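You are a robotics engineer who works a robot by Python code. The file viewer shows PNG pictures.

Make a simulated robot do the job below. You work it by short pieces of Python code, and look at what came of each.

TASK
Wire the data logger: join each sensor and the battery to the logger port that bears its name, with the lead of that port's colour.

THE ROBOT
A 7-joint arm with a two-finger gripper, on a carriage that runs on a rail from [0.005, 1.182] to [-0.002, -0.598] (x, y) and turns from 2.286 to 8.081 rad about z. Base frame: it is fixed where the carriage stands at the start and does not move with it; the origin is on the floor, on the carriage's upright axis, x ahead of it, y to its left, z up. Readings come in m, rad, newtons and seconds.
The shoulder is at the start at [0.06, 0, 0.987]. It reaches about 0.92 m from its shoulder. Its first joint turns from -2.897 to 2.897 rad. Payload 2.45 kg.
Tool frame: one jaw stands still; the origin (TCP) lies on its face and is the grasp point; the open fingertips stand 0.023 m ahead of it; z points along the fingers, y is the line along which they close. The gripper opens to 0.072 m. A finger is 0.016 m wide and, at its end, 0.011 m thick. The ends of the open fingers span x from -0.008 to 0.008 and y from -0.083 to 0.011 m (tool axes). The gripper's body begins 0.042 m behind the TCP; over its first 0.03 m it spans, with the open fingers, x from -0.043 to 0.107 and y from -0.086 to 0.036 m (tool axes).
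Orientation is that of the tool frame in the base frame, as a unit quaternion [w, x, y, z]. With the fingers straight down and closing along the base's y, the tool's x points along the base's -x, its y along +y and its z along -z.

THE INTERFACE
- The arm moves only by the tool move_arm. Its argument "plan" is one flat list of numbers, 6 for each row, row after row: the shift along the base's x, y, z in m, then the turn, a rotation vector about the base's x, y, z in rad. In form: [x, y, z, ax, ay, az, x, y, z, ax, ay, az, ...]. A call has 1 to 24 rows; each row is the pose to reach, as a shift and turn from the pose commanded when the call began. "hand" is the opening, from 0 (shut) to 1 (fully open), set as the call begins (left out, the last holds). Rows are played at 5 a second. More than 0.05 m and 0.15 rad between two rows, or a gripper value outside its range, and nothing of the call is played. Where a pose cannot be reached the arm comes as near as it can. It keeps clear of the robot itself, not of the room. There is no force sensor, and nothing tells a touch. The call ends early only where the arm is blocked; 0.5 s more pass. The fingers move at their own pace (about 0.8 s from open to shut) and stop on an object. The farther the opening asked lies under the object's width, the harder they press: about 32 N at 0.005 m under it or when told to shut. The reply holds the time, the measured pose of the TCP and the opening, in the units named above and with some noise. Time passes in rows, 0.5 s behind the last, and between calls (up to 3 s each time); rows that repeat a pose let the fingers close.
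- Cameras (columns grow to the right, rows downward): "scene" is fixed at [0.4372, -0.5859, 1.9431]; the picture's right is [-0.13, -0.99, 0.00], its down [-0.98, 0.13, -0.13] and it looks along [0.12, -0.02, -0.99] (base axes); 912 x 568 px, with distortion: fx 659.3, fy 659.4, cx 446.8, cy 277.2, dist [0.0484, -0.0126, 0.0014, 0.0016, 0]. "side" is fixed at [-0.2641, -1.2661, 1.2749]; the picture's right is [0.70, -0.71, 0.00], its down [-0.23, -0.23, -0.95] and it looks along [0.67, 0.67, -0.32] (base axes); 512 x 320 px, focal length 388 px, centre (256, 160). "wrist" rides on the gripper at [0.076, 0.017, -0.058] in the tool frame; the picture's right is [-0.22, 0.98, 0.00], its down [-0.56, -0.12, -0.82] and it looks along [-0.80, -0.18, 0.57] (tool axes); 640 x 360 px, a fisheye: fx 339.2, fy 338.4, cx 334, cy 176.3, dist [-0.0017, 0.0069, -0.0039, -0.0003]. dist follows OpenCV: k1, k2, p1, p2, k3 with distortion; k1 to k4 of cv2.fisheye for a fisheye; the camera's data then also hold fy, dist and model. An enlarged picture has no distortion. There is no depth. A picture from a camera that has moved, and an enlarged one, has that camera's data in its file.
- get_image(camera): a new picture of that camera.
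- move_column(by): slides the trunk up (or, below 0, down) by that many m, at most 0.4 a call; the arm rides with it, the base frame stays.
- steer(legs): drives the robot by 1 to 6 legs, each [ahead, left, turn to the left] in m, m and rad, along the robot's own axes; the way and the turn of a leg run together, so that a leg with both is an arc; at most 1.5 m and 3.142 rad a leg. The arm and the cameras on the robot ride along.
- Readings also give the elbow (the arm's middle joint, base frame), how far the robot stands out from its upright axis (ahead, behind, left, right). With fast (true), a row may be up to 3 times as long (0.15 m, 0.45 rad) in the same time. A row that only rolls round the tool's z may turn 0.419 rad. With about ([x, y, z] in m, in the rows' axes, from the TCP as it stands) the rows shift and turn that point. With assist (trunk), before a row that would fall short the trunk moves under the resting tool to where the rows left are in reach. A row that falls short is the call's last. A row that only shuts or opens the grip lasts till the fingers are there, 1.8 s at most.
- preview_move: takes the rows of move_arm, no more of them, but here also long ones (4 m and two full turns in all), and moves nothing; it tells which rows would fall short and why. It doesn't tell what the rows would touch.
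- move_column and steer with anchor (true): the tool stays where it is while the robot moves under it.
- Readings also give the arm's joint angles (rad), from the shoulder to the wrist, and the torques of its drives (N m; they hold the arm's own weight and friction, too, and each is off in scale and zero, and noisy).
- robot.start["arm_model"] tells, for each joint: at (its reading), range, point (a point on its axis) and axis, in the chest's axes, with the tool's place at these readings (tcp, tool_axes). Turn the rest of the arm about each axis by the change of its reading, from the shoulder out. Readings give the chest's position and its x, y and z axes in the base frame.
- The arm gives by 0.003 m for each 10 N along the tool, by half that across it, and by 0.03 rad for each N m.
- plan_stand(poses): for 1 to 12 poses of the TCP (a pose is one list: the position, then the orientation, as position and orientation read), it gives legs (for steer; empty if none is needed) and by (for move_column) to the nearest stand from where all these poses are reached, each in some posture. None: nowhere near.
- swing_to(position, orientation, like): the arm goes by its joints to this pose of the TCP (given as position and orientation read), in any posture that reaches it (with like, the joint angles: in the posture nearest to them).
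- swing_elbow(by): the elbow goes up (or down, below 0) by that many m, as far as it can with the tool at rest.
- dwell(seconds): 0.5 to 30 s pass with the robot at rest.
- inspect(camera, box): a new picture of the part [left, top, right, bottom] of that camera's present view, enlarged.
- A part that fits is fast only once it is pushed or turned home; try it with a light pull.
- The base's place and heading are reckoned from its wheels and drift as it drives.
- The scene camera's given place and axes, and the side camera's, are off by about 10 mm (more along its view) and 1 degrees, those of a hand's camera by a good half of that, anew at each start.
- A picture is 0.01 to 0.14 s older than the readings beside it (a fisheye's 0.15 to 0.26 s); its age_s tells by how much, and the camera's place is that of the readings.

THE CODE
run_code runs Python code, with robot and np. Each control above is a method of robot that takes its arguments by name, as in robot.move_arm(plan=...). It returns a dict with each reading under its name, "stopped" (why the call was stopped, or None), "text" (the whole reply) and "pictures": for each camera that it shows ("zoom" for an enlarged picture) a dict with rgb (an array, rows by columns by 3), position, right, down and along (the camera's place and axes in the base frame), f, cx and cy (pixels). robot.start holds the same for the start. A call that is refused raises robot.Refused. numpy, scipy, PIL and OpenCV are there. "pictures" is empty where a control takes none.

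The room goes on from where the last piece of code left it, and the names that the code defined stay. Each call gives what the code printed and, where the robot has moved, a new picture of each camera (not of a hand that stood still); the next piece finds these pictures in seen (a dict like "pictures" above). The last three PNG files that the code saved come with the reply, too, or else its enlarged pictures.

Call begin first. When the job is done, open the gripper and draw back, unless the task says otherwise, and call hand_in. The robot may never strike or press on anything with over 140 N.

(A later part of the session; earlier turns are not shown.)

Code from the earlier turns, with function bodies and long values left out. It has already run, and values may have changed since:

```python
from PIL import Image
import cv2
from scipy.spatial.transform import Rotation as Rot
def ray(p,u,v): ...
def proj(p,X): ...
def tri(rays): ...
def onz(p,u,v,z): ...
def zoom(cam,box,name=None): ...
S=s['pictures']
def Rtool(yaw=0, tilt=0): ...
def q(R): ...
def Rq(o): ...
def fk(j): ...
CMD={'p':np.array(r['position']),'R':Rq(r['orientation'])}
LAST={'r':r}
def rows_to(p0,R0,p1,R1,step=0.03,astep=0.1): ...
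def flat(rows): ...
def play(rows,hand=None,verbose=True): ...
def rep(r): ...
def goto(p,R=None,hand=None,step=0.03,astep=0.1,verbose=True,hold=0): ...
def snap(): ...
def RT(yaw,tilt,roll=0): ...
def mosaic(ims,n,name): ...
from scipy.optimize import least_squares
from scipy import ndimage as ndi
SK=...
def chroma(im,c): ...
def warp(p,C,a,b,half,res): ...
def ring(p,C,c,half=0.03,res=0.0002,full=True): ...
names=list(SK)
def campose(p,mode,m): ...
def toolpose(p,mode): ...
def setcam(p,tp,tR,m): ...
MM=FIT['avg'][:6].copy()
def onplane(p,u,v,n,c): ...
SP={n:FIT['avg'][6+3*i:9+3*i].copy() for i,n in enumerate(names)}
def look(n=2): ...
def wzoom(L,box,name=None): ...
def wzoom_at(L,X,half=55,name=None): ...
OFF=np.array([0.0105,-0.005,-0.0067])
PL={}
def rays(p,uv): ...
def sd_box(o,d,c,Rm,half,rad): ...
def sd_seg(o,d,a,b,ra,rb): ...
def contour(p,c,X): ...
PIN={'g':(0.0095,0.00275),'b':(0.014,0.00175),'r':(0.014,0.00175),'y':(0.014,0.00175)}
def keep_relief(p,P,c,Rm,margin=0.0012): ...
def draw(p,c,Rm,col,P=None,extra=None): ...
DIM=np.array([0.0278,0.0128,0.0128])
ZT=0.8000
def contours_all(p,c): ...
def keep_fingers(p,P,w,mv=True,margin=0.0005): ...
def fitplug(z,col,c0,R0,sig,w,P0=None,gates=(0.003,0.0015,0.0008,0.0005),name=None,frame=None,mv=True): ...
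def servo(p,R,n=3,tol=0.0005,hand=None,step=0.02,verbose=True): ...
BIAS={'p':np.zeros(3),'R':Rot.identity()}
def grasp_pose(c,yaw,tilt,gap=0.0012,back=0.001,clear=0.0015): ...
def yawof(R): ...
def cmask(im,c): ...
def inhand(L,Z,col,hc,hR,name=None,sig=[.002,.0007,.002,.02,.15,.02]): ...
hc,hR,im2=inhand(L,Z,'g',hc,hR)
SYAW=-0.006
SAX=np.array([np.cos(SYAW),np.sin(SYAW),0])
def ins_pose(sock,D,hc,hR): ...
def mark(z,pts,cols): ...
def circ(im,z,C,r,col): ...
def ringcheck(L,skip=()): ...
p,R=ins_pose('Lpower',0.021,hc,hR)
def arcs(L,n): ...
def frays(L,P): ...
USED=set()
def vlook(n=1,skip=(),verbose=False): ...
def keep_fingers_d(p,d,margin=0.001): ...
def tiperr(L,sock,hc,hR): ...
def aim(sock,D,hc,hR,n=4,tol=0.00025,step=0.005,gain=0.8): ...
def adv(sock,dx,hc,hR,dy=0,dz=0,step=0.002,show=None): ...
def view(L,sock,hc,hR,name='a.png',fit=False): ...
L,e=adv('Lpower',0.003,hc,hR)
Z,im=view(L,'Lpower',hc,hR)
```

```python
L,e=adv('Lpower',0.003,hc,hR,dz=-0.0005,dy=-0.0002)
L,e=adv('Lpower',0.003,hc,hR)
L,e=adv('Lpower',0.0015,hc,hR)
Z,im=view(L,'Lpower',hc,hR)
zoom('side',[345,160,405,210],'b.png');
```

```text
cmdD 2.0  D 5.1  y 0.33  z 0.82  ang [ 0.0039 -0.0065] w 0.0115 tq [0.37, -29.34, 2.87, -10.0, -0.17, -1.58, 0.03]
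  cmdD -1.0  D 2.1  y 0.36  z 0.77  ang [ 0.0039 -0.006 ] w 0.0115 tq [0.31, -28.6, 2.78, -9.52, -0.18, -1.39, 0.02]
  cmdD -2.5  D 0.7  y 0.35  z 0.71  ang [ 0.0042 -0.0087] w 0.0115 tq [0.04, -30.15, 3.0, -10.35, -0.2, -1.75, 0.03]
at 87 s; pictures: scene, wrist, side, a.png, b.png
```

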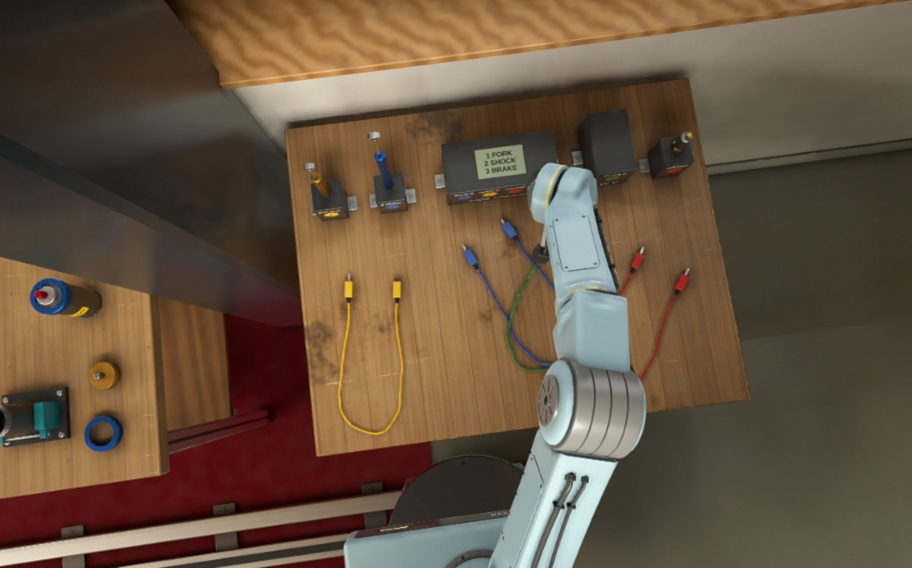

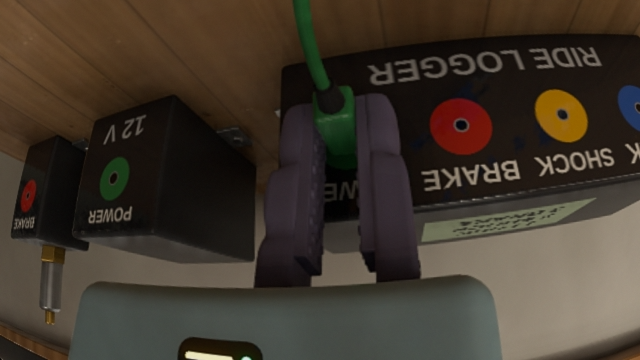

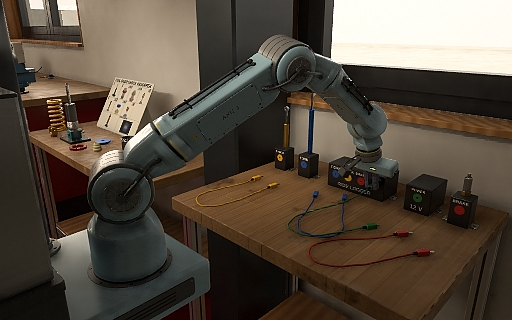

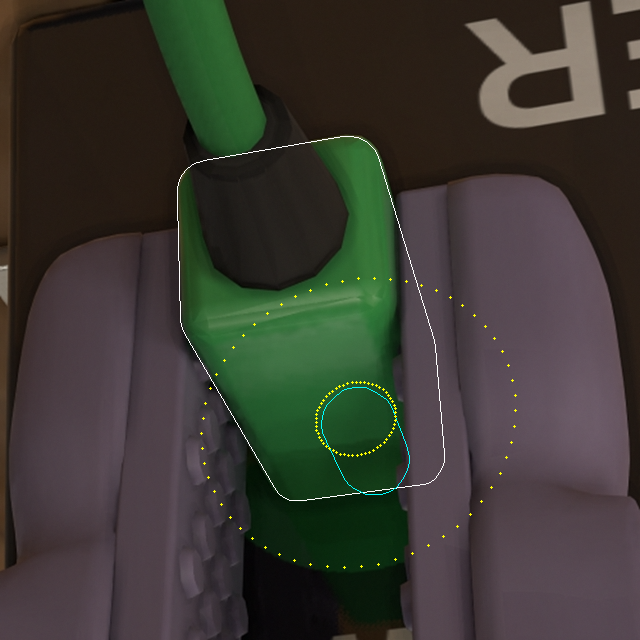

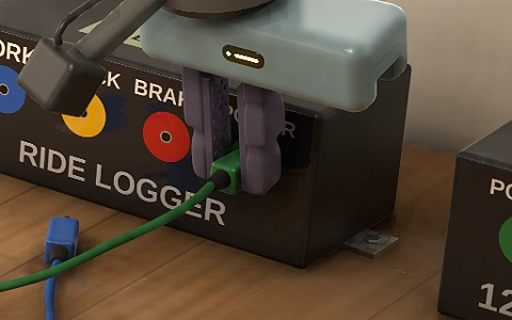

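```python
L,e=adv('Lpower',0.0015,hc,hR,dz=0.0005)
L,e=adv('Lpower',0.0015,hc,hR)
L,e=adv('Lpower',0.0015,hc,hR)
Z,im=view(L,'Lpower',hc,hR)
```

```text
cmdD -4.0  D 0.7  y 0.32  z 0.70  ang [ 0.0038 -0.0136] w 0.0115 tq [0.45, -30.54, 3.16, -12.9, -0.25, -2.66, 0.07]
  cmdD -5.5  D 0.7  y 0.30  z 0.71  ang [ 0.0031 -0.0139] w 0.0115 tq [-0.6, -30.79, 3.81, -13.43, -0.22, -2.97, 0.0]
  cmdD -7.0  D 0.6  y 0.32  z 0.63  ang [ 0.0029 -0.017 ] w 0.0115 tq [-0.41, -30.88, 3.87, -13.95, -0.26, -3.3, 0.02]
at 90 s; pictures: scene, wrist, side, a.png
```

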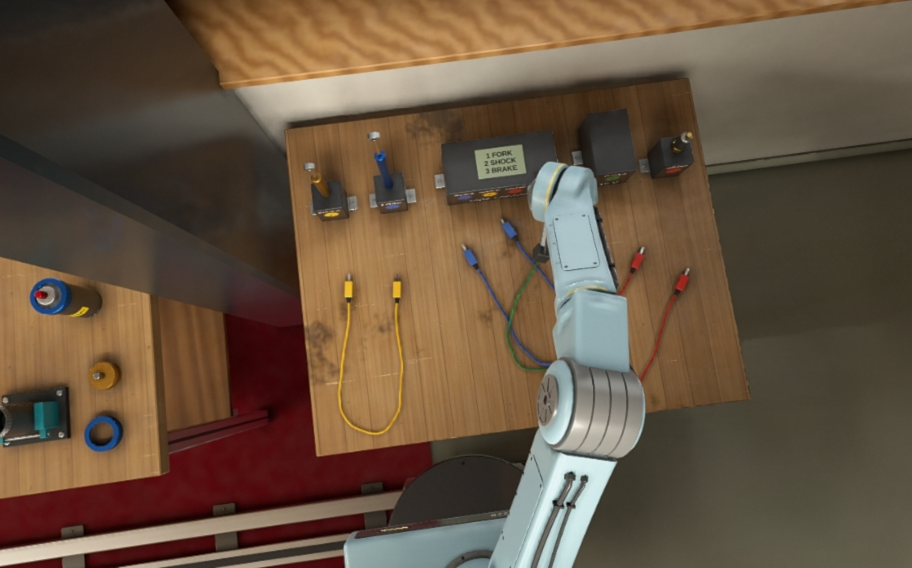

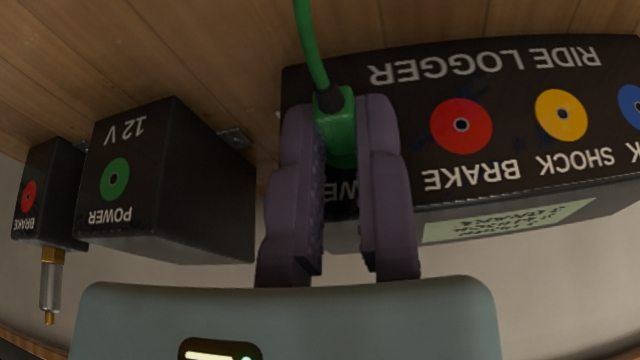

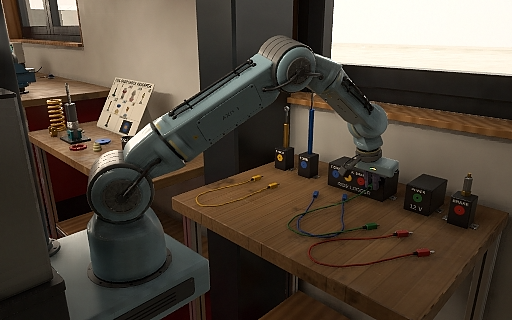

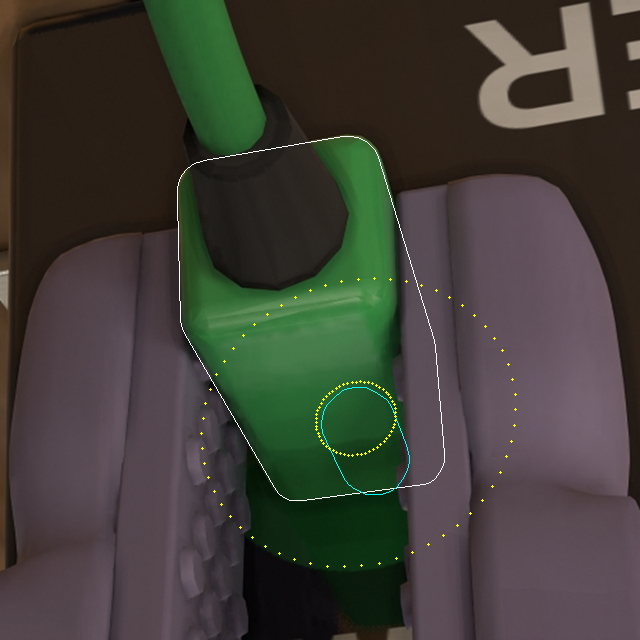

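```python
L,e=adv('Lpower',-0.0065,hc,hR)
L,e=adv('Lpower',-0.002,hc,hR)
```

```text
cmdD -0.5  D 0.7  y 0.31  z 0.74  ang [ 0.0073 -0.0059] w 0.0115 tq [1.82, -30.44, 2.04, -9.79, -0.29, -1.15, 0.09]
  cmdD 1.5  D 0.6  y 0.33  z 0.80  ang [ 0.0074 -0.    ] w 0.0115 tq [2.15, -29.58, 1.01, -7.07, -0.35, -0.41, 0.02]
at 92 s; pictures: scene, wrist, side
```

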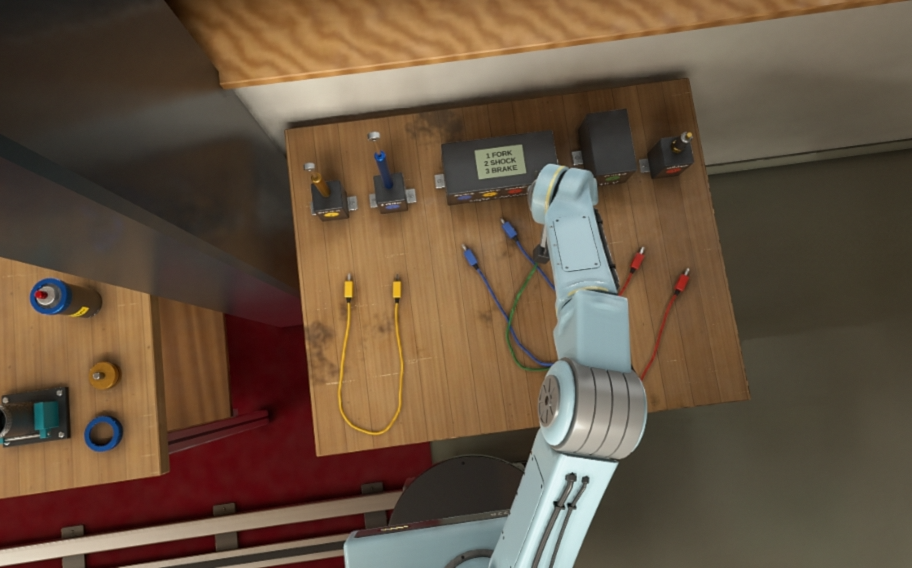

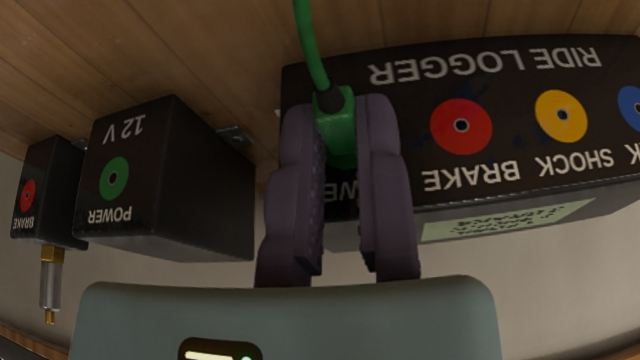

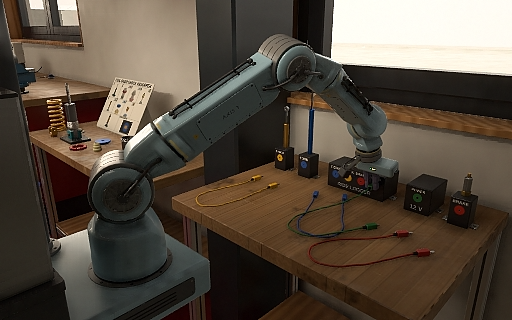

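```python
L,e=adv('Lpower',-0.0015,hc,hR)
ok=-e[0]<0.001
L,e=adv('Lpower',0.0025,hc,hR)
def release():
    play([(CMD['p'],CMD['R'])]*3,hand=0.30,verbose=False)
    goto(CMD['p']+CMD['R'].apply([0,0.004,0]),step=0.002,verbose=False)
    goto(CMD['p']+[-0.005,0,0.035],step=0.01)
if ok:
    release();USED.add('Lpower')
    L=vlook(verbose=True)
    c0=SP['Lpower']-SAX*0.014
    Z=wzoom_at(L,c0,60,'a.png')
    zoom('side',[350,165,400,205],'b.png');
```

```text
cmdD 3.0  D 0.7  y 0.33  z 0.79  ang [0.0085 0.    ] w 0.0115 tq [2.7, -30.32, 1.25, -6.97, -0.36, -0.07, 0.05]
  cmdD 0.5  D 0.6  y 0.36  z 0.77  ang [ 0.0062 -0.0004] w 0.0115 tq [1.38, -29.27, 2.02, -6.98, -0.2, -0.28, 0.1]
t 97.4 pos [ 0.6927 -0.7763  0.8979] err mm [-0.0168  0.7114 -0.6145] rot [-0.0032 -0.0035  0.0027] w 0.0215 j [0.457, 0.857, 0.281, 1.346, -0.424, 0.824, -0.36]
   rings [('Lfork', 48), ('Lshock', 48), ('Lbrake', 48), ('power', 48), ('brake', 48)] corr mm [ 0.4004 -1.1185  0.9728] [ 0.0003 -0.0007 -0.0002] med 0.051
at 98 s; pictures: scene, wrist, side, a.png, b.png
```

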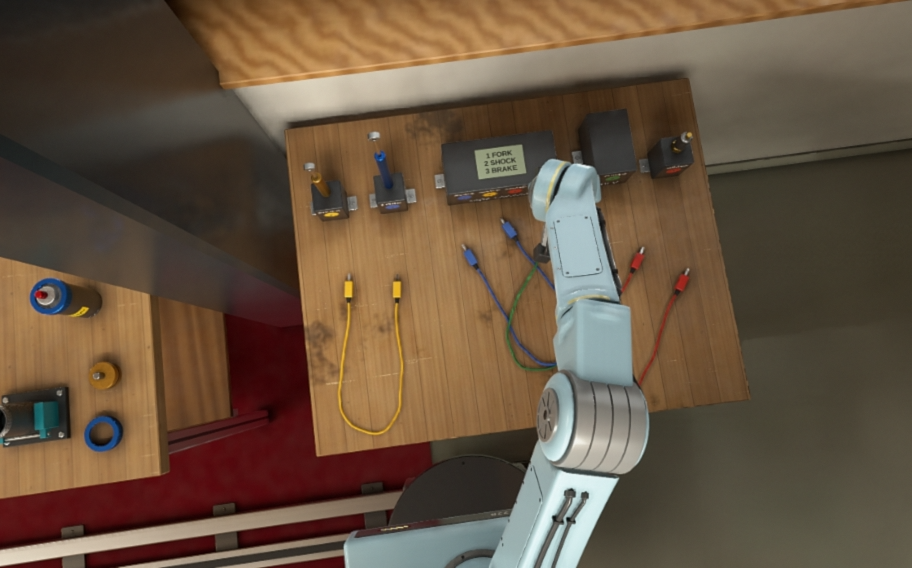

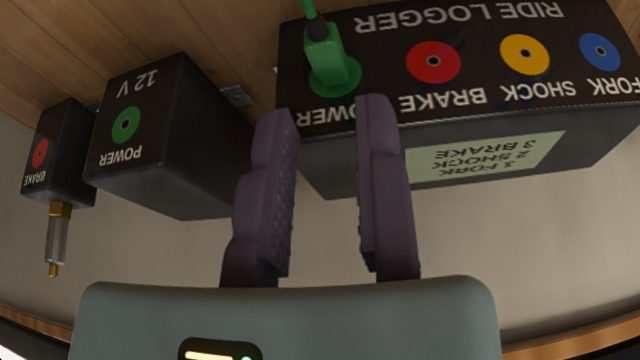

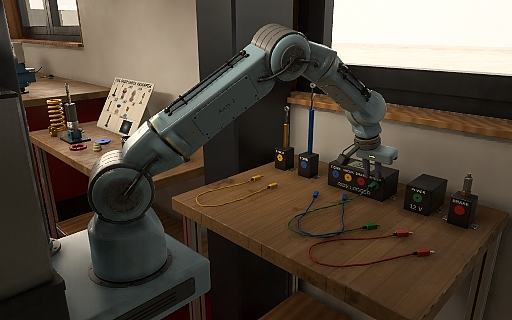

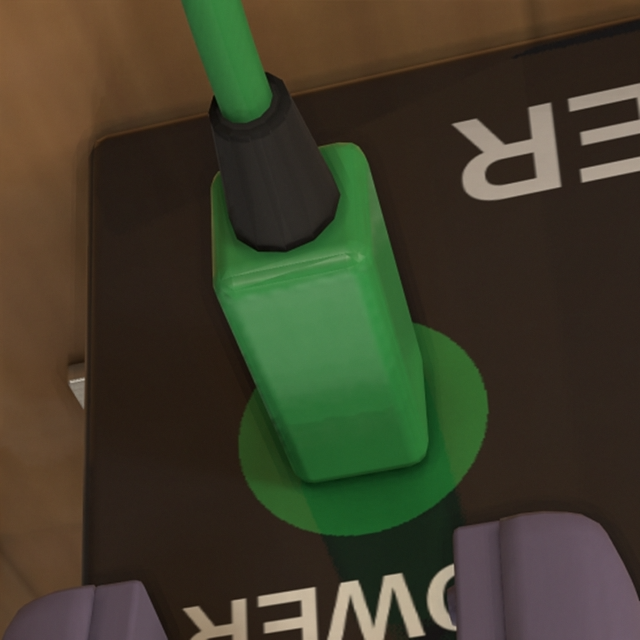

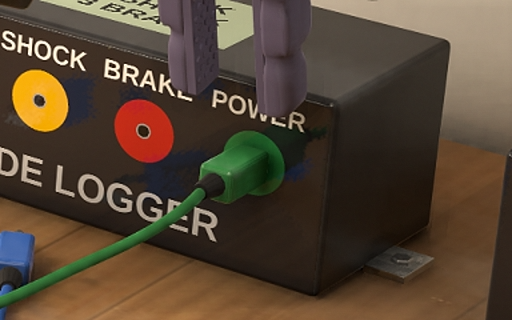

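```python
def seated(L,sock,name=None):
    c0=SP[sock]-SAX*0.014;Z=wzoom_at(L,c0,60)
    c,R,im=fitplug(Z,SK[sock][1],c0,Rot.from_euler('z',SYAW),[.002,.001,.001,.05,.02,.02],L['w'],name=name,gates=(0.002,0.001,0.0005,0.0003))
    return im
im0=seated(L,'Lpower')
def hover(key,col,tilt,via=None):
    c,yw=PL[key];c=np.array([c[0],c[1],ZT+0.0065])
    gp,gR=grasp_pose(c,yw,tilt)
    hi=max(CMD['p'][2],0.90)
    for v in (via or []): goto(v,verbose=False)
    goto([gp[0],gp[1],hi],gR,hand=0.36,verbose=False)
    goto(gp+[0,0,0.04],gR,verbose=False,hold=1)
    L=look();Z=wzoom_at(L,c,60)
    P0=contour(Z,col,c)
    pc,pR,im=fitplug(Z,col,c,Rot.from_euler('z',yw),[.006,.006,.0004,.01,.02,.2],L['w'],gates=(0.008,0.004,0.002,0.001,0.0005),P0=P0)
    print('plug',pc,'yaw',yawof(pR))
    return pc,pR,im
pc,pR,im=hover('g2','g',15,via=[[0.64,-0.80,0.91]])
mosaic([im0,im],2,'a.png')
```

```text
fit n 91 med mm 0.033 dx mm [-0.695   0.2749  0.8811] rot [0.0448 0.005  0.0035]
fit n 150 med mm 0.023 dx mm [-1.8127 -0.6524  0.1038] rot [ 0.0037  0.0041 -0.0079]
plug [ 0.5548 -0.867   0.8066] yaw -0.5299154517333088
at 102 s; pictures: scene, wrist, side, a.png
```

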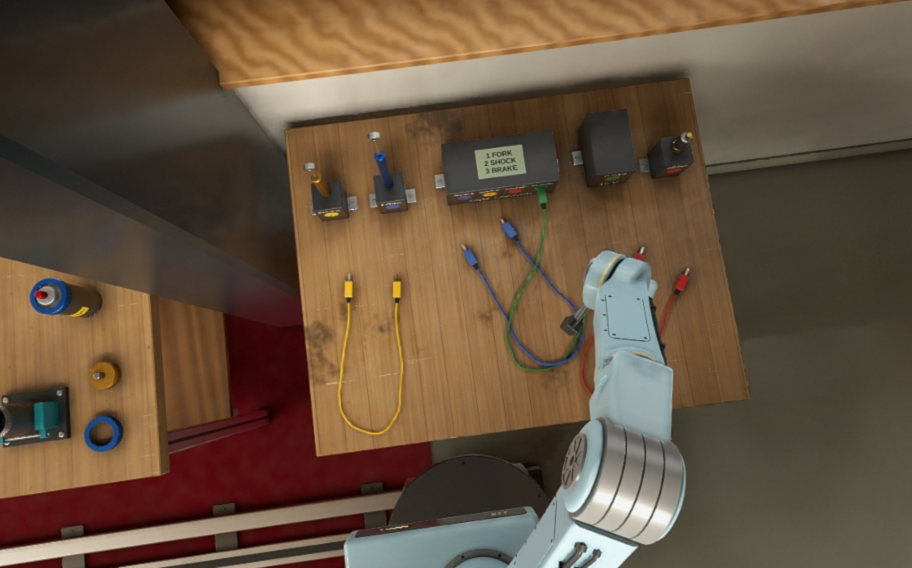

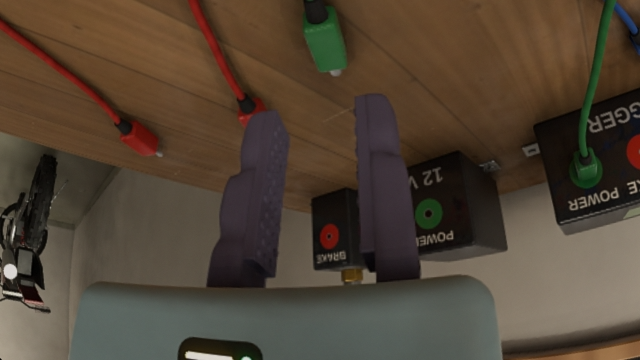

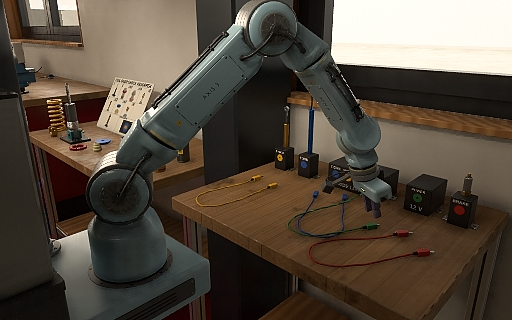

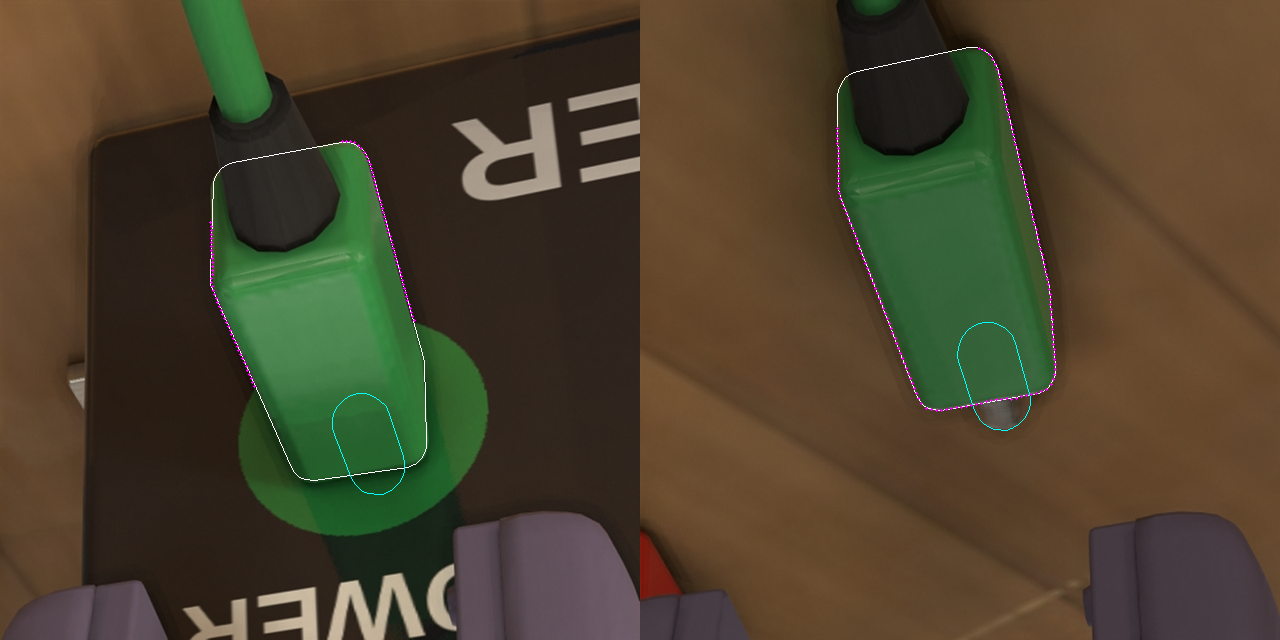

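```python
for dm in [(0.028,0.0129,0.0129),(0.028,0.013,0.013)]:
    DIM=np.array(dm)
    fitplug(Z,'g',SP['Lpower']-SAX*0.014,Rot.from_euler('z',SYAW),[.002,.001,.001,.05,.02,.02],0.0215,gates=(0.002,0.001,0.0005,0.0003))
DIM=np.array([0.028,0.01295,0.01295])
def pick(pc,pR,col,tilt):
    gp,gR=grasp_pose(pc,yawof(pR),tilt,gap=0.002)
    L=servo(gp+[0,0,0.018],gR,n=1,tol=0.0008)
    Z=wzoom_at(L,pc,60)
    pc2,pR2,im0=fitplug(Z,col,pc,pR,[.003,.003,.0004,.01,.02,.1],L['w'],gates=(0.002,0.001,0.0005),mv=False)
    gp,gR=grasp_pose(pc2,yawof(pR2),tilt,gap=0.0018)
    L=servo(gp+[0,0,0.0005],gR,n=1,tol=0.001,step=0.006)
    Z=wzoom_at(L,pc2,60)
    pc3,pR3,im0=fitplug(Z,col,pc2,pR2,[.003,.003,.0005,.01,.02,.1],L['w'],mv=False,gates=(0.002,0.001,0.0005))
    hc0=L['tR'].inv().apply(pc3-L['tp']);print('before closing',hc0*1e3)
    if not(abs(hc0[0])<0.004 and -0.013<hc0[1]<-0.006 and 0.017<hc0[2]<0.0225):
        print('not closing');return None,None,im0
    play([(CMD['p'],CMD['R'])]*3,hand=0,verbose=False)
    goto(CMD['p']+[0,0,0.04],step=0.01)
    L=look(1);hc0[1]=-L['w']/2
    Z=wzoom_at(L,L['tp']+L['tR'].apply(hc0),60)
    hc,hR,im1=inhand(L,Z,col,hc0,RT(0,tilt).inv())
    return hc,hR,np.hstack([im0,im1])
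hc,hR,im=pick(pc,pR,'g',15);Image.fromarray(im).save('a.png')
```

```text
fit n 90 med mm 0.027 dx mm [-0.3192  0.2327  0.6756] rot [0.0324 0.0041 0.0033]
fit n 91 med mm 0.023 dx mm [-0.0464  0.1913  0.4802] rot [0.0205 0.0033 0.0035]
  servo err mm [-0.3385 -1.035   0.6671] [-0.0013 -0.0008 -0.0016]
  servo err mm [-0.4823 -0.8066 -0.6546] [-0.0019 -0.0004 -0.0018]
fit n 166 med mm 0.020 dx mm [ 0.8635  0.2737 -0.0329] rot [-0.0018  0.0013 -0.0013]
  servo err mm [-0.9688  0.6854 -0.6956] [-0.0025 -0.0001  0.0042]
fit n 144 med mm 0.024 dx mm [ 0.3872 -0.4607 -0.1071] rot [-0.0029 -0.0003  0.0001]
before closing [ 0.313  -8.6823 21.1379]
t 110.2 pos [ 0.5555 -0.8584  0.8664] err mm [-0.7837 -1.5866 -0.452 ] rot [ 0.0014 -0.0049 -0.0019] w 0.0114 j [0.538, 0.693, 0.08, 1.789, -0.283, 0.469, 0.075]
fit n 109 med mm 0.025 dx mm [-0.1903 -0.0138  0.4528] rot [-0.0018  0.0056 -0.0081]
in hand c mm [ 0.1227 -5.7138 21.5907] pitch deg 15.32 side 0.47 tip [-22.5412  -5.5192  27.8005] w 0.0114
at 111 s; pictures: scene, wrist, side, a.png
```

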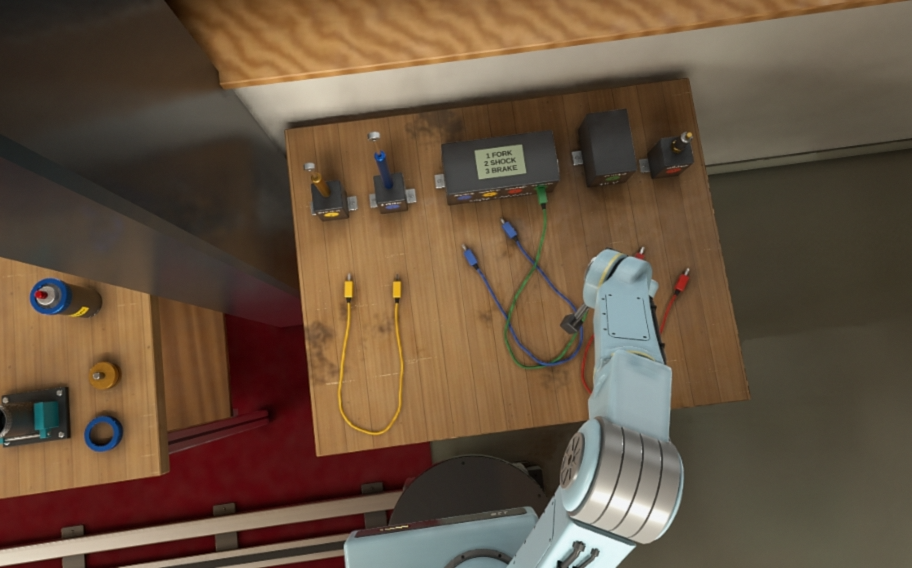

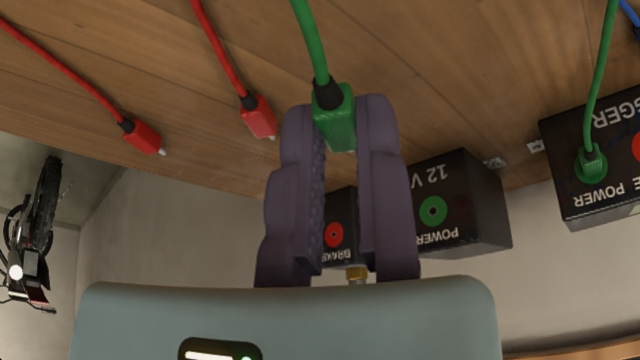

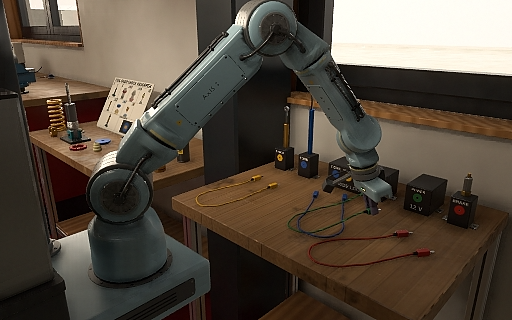

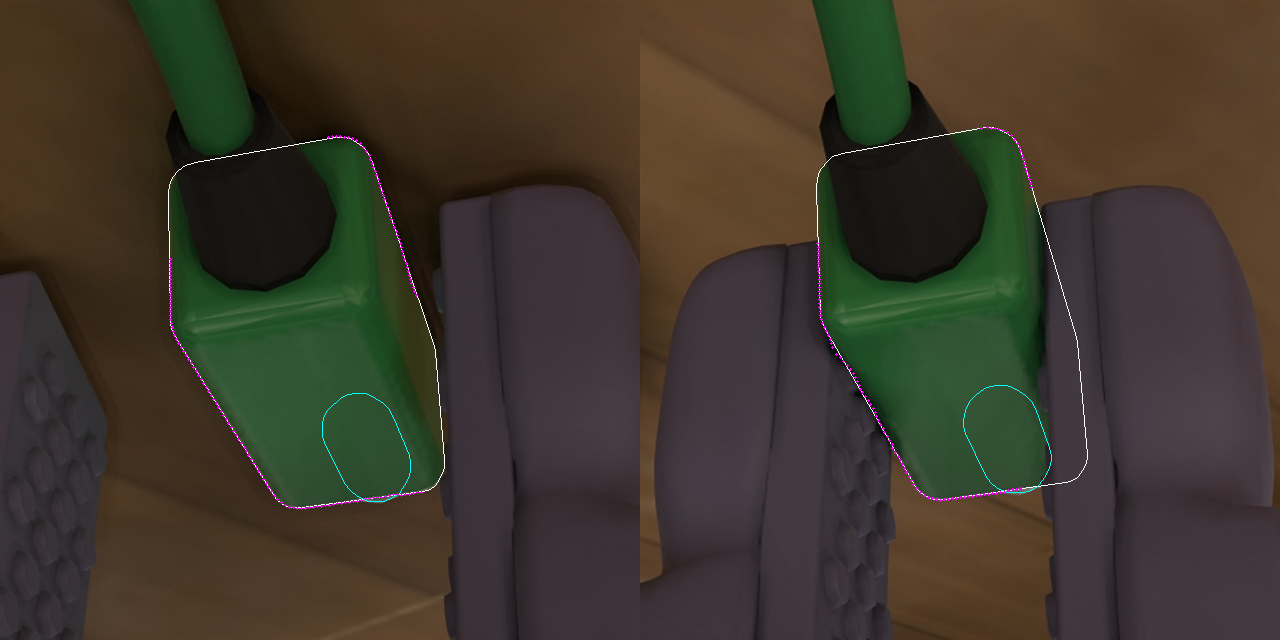

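```python
DIM=np.array([0.028,0.013,0.013])
AO=np.array([0,0.0002,0.0004])
def aim(sock,D,hc,hR,n=4,tol=0.0004,step=0.005,gain=0.6):
    p,R=ins_pose(sock,D,hc,hR)
    goto(p+BIAS['p'],BIAS['R']*R,step=step,verbose=False,hold=1)
    for i in range(n+1):
        L=vlook(verbose=(i==0));e,ang=tiperr(L,sock,hc,hR)
        print('  D %.1f  y %.2f  z %.2f  ang'%(-e[0]*1e3,e[1]*1e3,e[2]*1e3),ang)
        e[0]+=D;e-=AO
        if i==n or (np.abs(e[1:]).max()<tol and abs(e[0])<0.0012): break
        if np.abs(e).max()>0.006: print('large');break
        BIAS['p']=BIAS['p']-(0.9 if i==0 else gain)*e
        goto(p+BIAS['p'],BIAS['R']*R,verbose=False,hold=1)
    return L
def carry(sock,hc,hR,via=()):
    col=SK[sock][1]
    p,R=ins_pose(sock,0.045,hc,hR)
    for v in via: goto(v,step=0.012,verbose=False)
    goto(p+[0,0,0.004],R,step=0.012,astep=0.06)
    L=look(1);Z=wzoom_at(L,L['tp']+L['tR'].apply(hc),60)
    hc,hR,im0=inhand(L,Z,col,hc,hR)
    L=aim(sock,PIN[col][0]+0.010,hc,hR,n=1,step=0.008)
    L=aim(sock,PIN[col][0]+0.003,hc,hR)
    Z,im1=view(L,sock,hc,hR,name=None)
    mosaic([im0,im1],2,'a.png');print('tq',LAST['r']['joint torques'])
    return hc,hR,L
hc,hR,L=carry('power',hc,hR)
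```

```text
t 113.1 pos [ 0.6504 -0.906   0.8681] err mm [-0.1018 -0.9346 -0.6678] rot [ 0.0016 -0.0053 -0.0017] w 0.0114 j [0.705, 0.934, 0.347, 1.299, -0.436, 0.826, -0.579]
fit n 113 med mm 0.038 dx mm [-0.2835 -0.0383  0.2324] rot [-0.0015 -0.0099  0.0051]
in hand c mm [-0.1608 -5.7521 21.8231] pitch deg 14.75 side 0.21 tip [-22.8859  -5.6646  27.8075] w 0.0114
   rings [('brake', 48)] corr mm [-0.1987 -0.0188 -0.6972] [ 0.0007  0.0002 -0.0001] med 0.038
  D 19.4  y -0.35  z 0.25  ang [-0.0032 -0.0026]
  D 19.4  y -0.35  z 0.29  ang [-0.0032 -0.0026]
   rings [('brake', 48)] corr mm [-0.517  -0.2845 -0.9158] [ 0.0009  0.0003 -0.0005] med 0.041
  D 13.0  y 0.64  z 0.82  ang [-0.0033 -0.0033]
  D 13.0  y 0.65  z 0.85  ang [-0.0033 -0.0033]
  D 11.9  y -0.80  z 0.57  ang [-0.0035 -0.0031]
  D 12.7  y 0.21  z 0.45  ang [-0.0032 -0.0024]
tq [0.95, -31.26, 2.59, -7.28, -0.03, -0.31, 0.06]
at 121 s; pictures: scene, wrist, side, a.png
```

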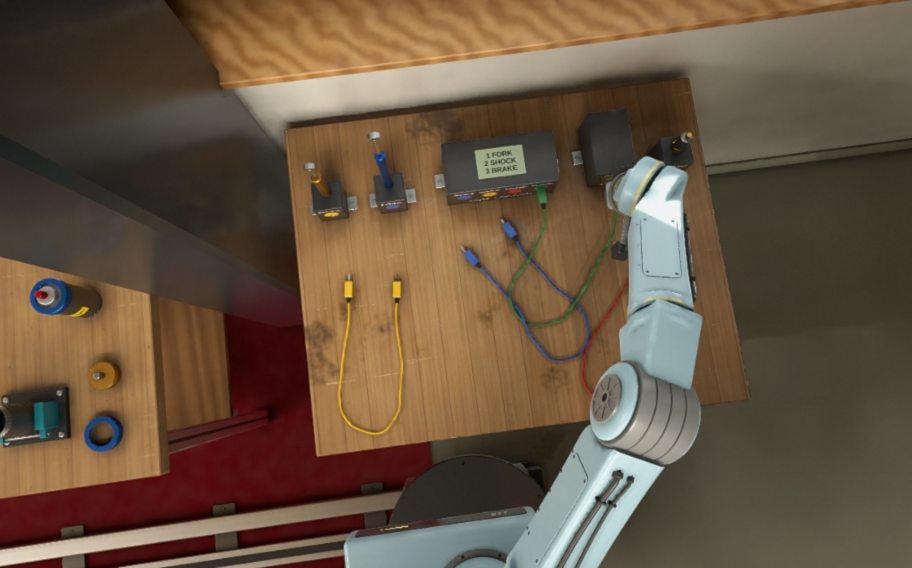

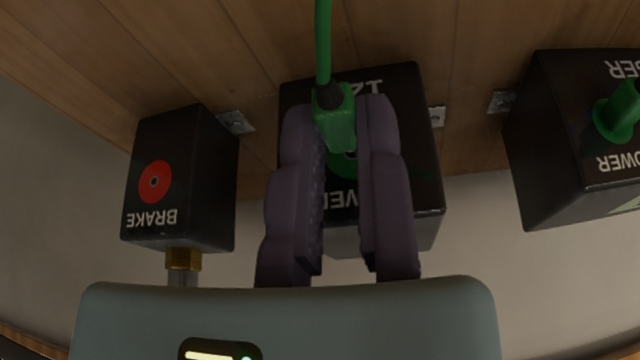

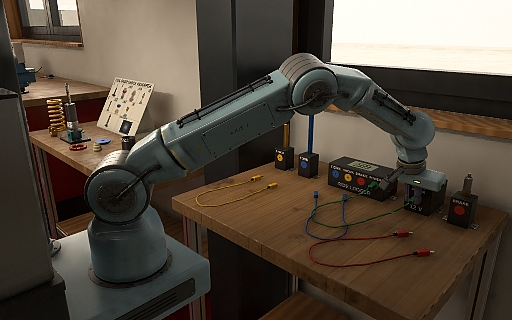

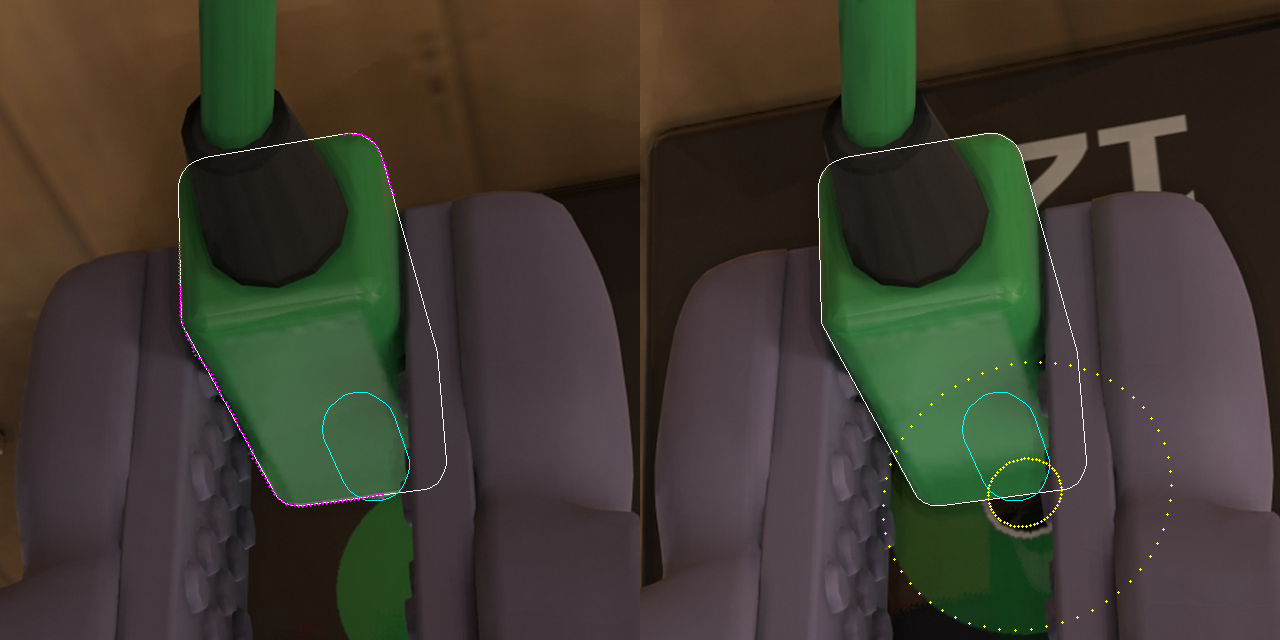

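```python
def push(sock,hc,hR,L):
    col=SK[sock][1];e,_=tiperr(L,sock,hc,hR);D=-e[0];c0=CMD['p'].copy();D0=D
    for i in range(16):
        lag=D-(D0-(CMD['p']-c0)@SAX)
        dx=0.004 if D>0.004 and lag<0.004 else 0.002
        L,e=adv(sock,dx,hc,hR);Dn=-e[0]
        lag=Dn-(D0-(CMD['p']-c0)@SAX);moved=D-Dn;D=Dn
        if D>PIN[col][0]-0.002 and lag>0.0035: print('caught at the mouth');return False,L,lag
        if D<0.0015 and moved<0.0003 and lag>0.0065: return True,L,lag
        if lag>0.009: print('stalled');return False,L,lag
    return False,L,lag
def finish(sock,hc,hR,lag):
    L,e=adv(sock,-lag,hc,hR);D1=-e[0]
    L,e=adv(sock,-0.002,hc,hR);D2=-e[0]
    L,e=adv(sock,0.0025,hc,hR)
    Z,im0=view(L,sock,hc,hR,name=None)
    if D2-D1>0.0006: print('slid on pull');Image.fromarray(im0).save('a.png');return False
    release();USED.add(sock)
    L=vlook(verbose=True);im1=seated(L,sock)
    mosaic([im0,im1],2,'a.png')
    u,v=proj(S['side'],SP[sock]-OFF-SAX*0.01)[0];zoom('side',[u-26,v-18,u+26,v+18],'b.png')
    return True
ok,L,lag=push('power',hc,hR,L)
if ok: finish('power',hc,hR,lag)
else: view(L,'power',hc,hR)
```

```text
cmdD 8.5  D 8.7  y 0.39  z 0.53  ang [-0.0034 -0.0031] w 0.0114 tq [0.98, -31.76, 2.68, -7.54, -0.12, -0.27, 0.03]
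  cmdD 4.5  D 5.6  y 0.06  z -0.10  ang [-0.0037 -0.008 ] w 0.0114 tq [0.65, -33.02, 3.16, -8.75, -0.11, -0.76, 0.03]
  cmdD 0.5  D 3.5  y -0.15  z -0.23  ang [-0.0056 -0.0107] w 0.0114 tq [-0.05, -31.7, 3.49, -9.15, 0.0, -1.27, -0.02]
  cmdD -1.5  D 0.5  y -0.27  z -0.36  ang [-0.0041 -0.0089] w 0.0114 tq [-0.22, -31.7, 3.1, -9.4, -0.04, -1.37, 0.04]
  cmdD -3.5  D -1.2  y 0.04  z -0.21  ang [-0.0069 -0.0116] w 0.0114 tq [-0.58, -33.13, 3.95, -9.45, 0.11, -1.33, -0.04]
  cmdD -5.5  D -1.7  y -0.10  z -0.36  ang [-0.0059 -0.0141] w 0.0114 tq [-1.49, -32.53, 4.71, -10.7, 0.23, -2.17, -0.03]
  cmdD -7.5  D -1.6  y -0.20  z -0.46  ang [-0.0055 -0.0173] w 0.0114 tq [-2.74, -33.77, 5.47, -12.06, 0.53, -2.43, 0.05]
  cmdD -9.5  D -1.6  y -0.03  z -0.35  ang [-0.0072 -0.0213] w 0.0114 tq [-3.48, -34.28, 6.2, -13.45, 0.6, -3.1, 0.02]
  cmdD -1.8  D -1.4  y 0.32  z 0.00  ang [-0.0045 -0.0041] w 0.0114 tq [0.25, -31.07, 3.36, -7.97, 0.07, -0.76, -0.01]
  cmdD 0.2  D -1.3  y 0.26  z -0.08  ang [-0.003   0.0039] w 0.0114 tq [2.02, -29.82, 2.48, -5.83, -0.18, 0.52, 0.05]
  cmdD -2.3  D -1.5  y 0.13  z -0.21  ang [-0.0046 -0.0058] w 0.0114 tq [0.18, -31.66, 3.55, -7.59, -0.02, -0.73, 0.0]
t 136.8 pos [ 0.6926 -0.9021  0.9002] err mm [-1.8878 -1.5396  0.2631] rot [ 0.0024  0.0011 -0.0043] w 0.0218 j [0.634, 0.998, 0.349, 1.047, -0.511, 1.061, -0.623]
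   rings [('brake', 48)] corr mm [-0.0522  0.1087 -0.4069] [0.0005 0.     0.0001] med 0.040
fit n 94 med mm 0.029 dx mm [0.5457 0.5884 0.4993] rot [0.0255 0.0032 0.0007]
at 137 s; pictures: scene, wrist, side, a.png, b.png
```

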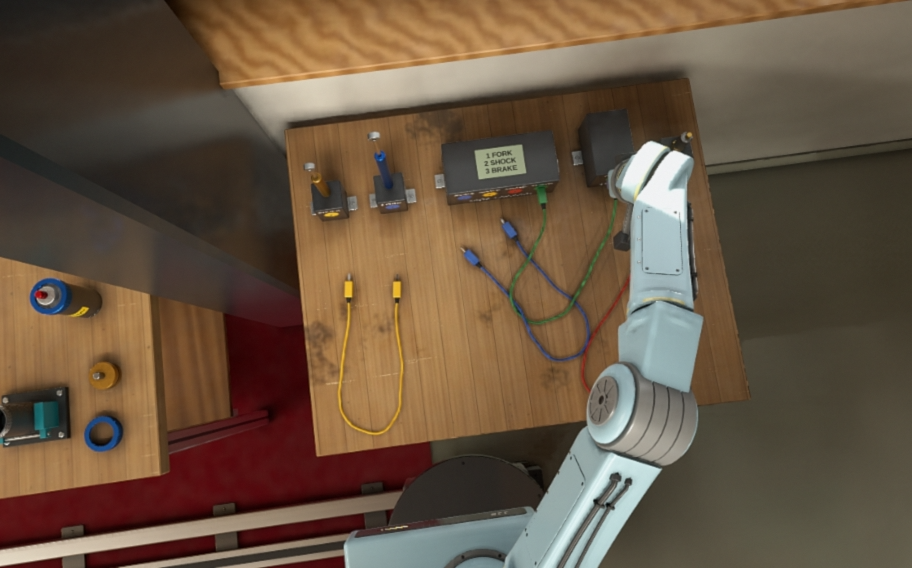

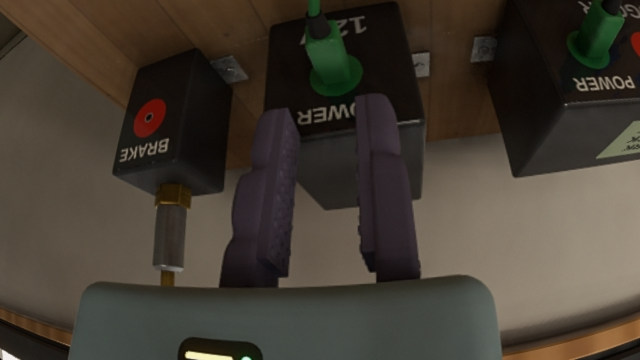

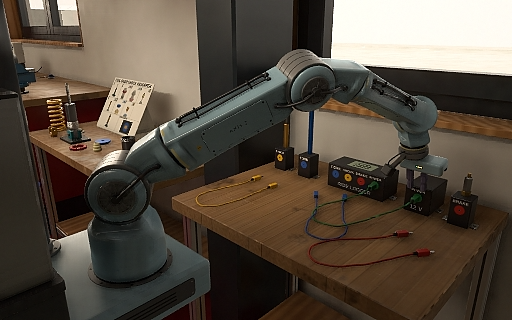

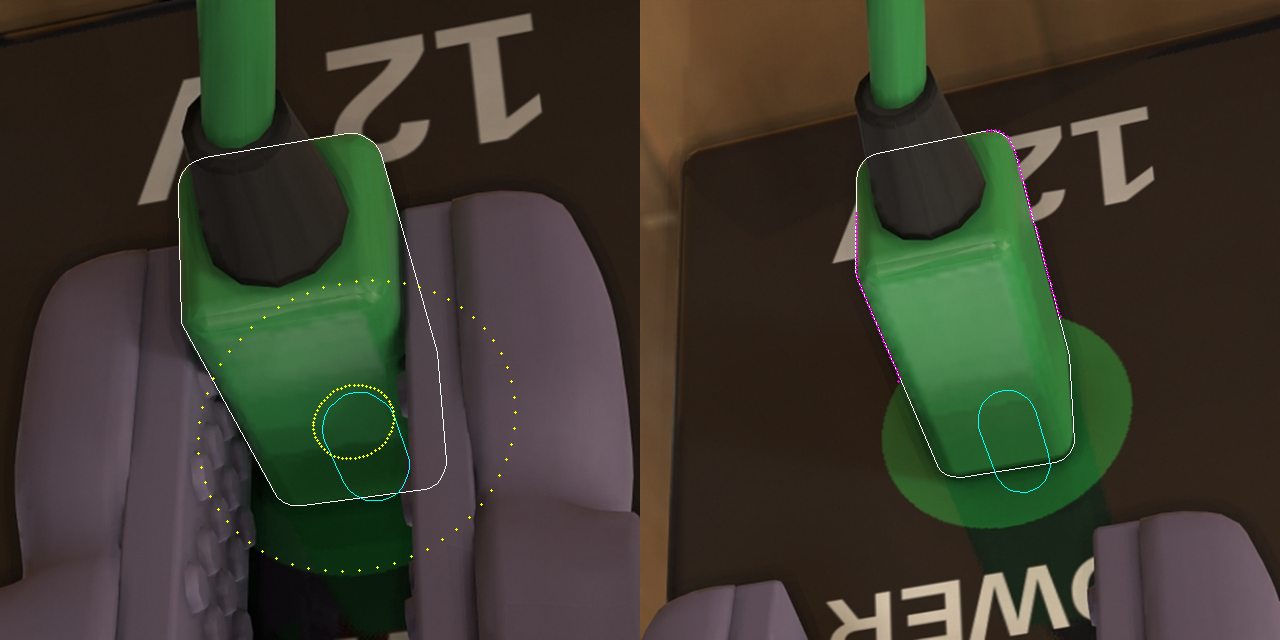

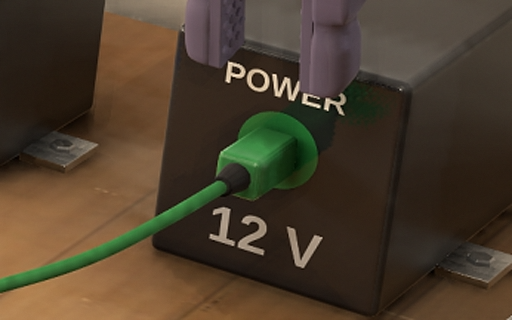

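```python
goto([0.62,-0.92,0.93],step=0.02)
B2=zoom('scene',[440,190,640,380],'a.png');print(B2['rgb'].shape)
```

```text
t 138.7 pos [ 0.6184 -0.9195  0.9284] err mm [-1.6  0.5 -1.6] rot [ 0.0024  0.0011 -0.0043] w 0.0218 j [0.775, 0.82, 0.382, 1.342, -0.452, 0.937, -0.646]
(572, 912, 3)
at 139 s; pictures: scene, wrist, side, a.png
```

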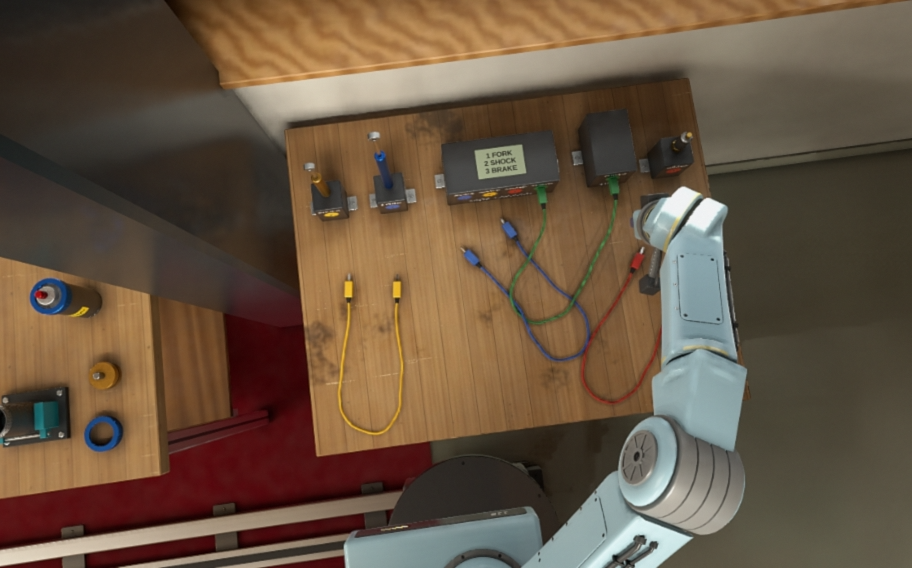

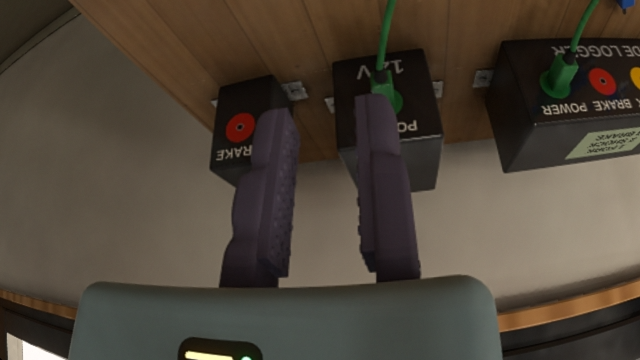

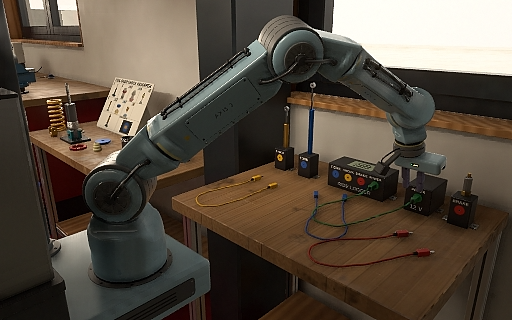

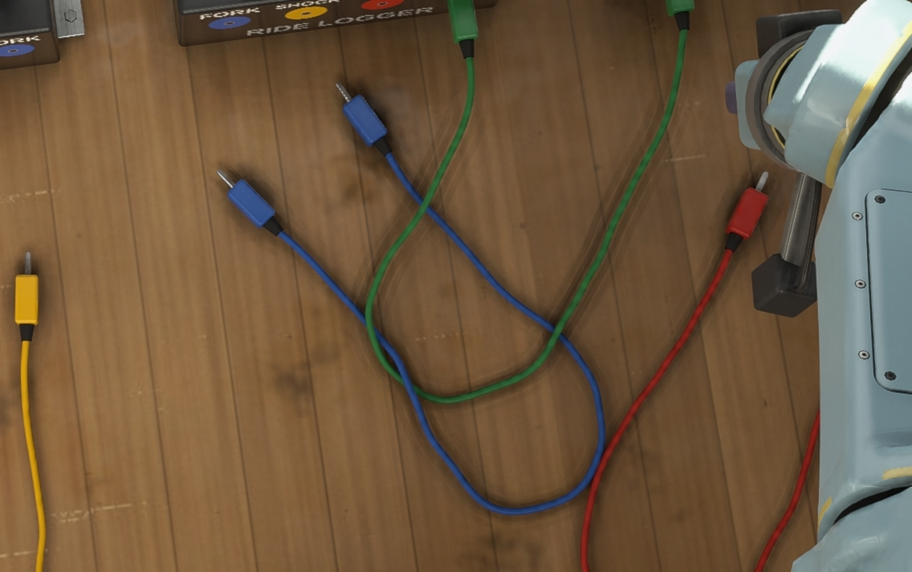

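```python
def setpl(key,Bz,a,b):
    A_=onz(Bz,*a,0.812)+OFF;B_=onz(Bz,*b,0.812)+OFF;d=A_-B_
    PL[key]=((A_+B_)/2-0.001*d/np.linalg.norm(d),np.arctan2(d[1],d[0]));print(key,PL[key])
setpl('b2',B2,(338,84),(389,155));setpl('b1',B2,(219,171),(280,233))
pc,pR,im=hover('b2','b',15,via=[[0.62,-0.75,0.93]])
Image.fromarray(im).save('a.png')
```

```text
b2 (array([ 0.6578, -0.7278,  0.8053]), np.float64(0.4777859503461587))
b1 (array([ 0.6185, -0.656 ,  0.8053]), np.float64(0.6398771033472517))
fit n 146 med mm 0.061 dx mm [ 0.015   0.3144 -0.8464] rot [-0.0162  0.0219 -0.0118]
plug [ 0.6577 -0.7275  0.8057] yaw 0.4658554039254526
at 144 s; pictures: scene, wrist, side, a.png
```

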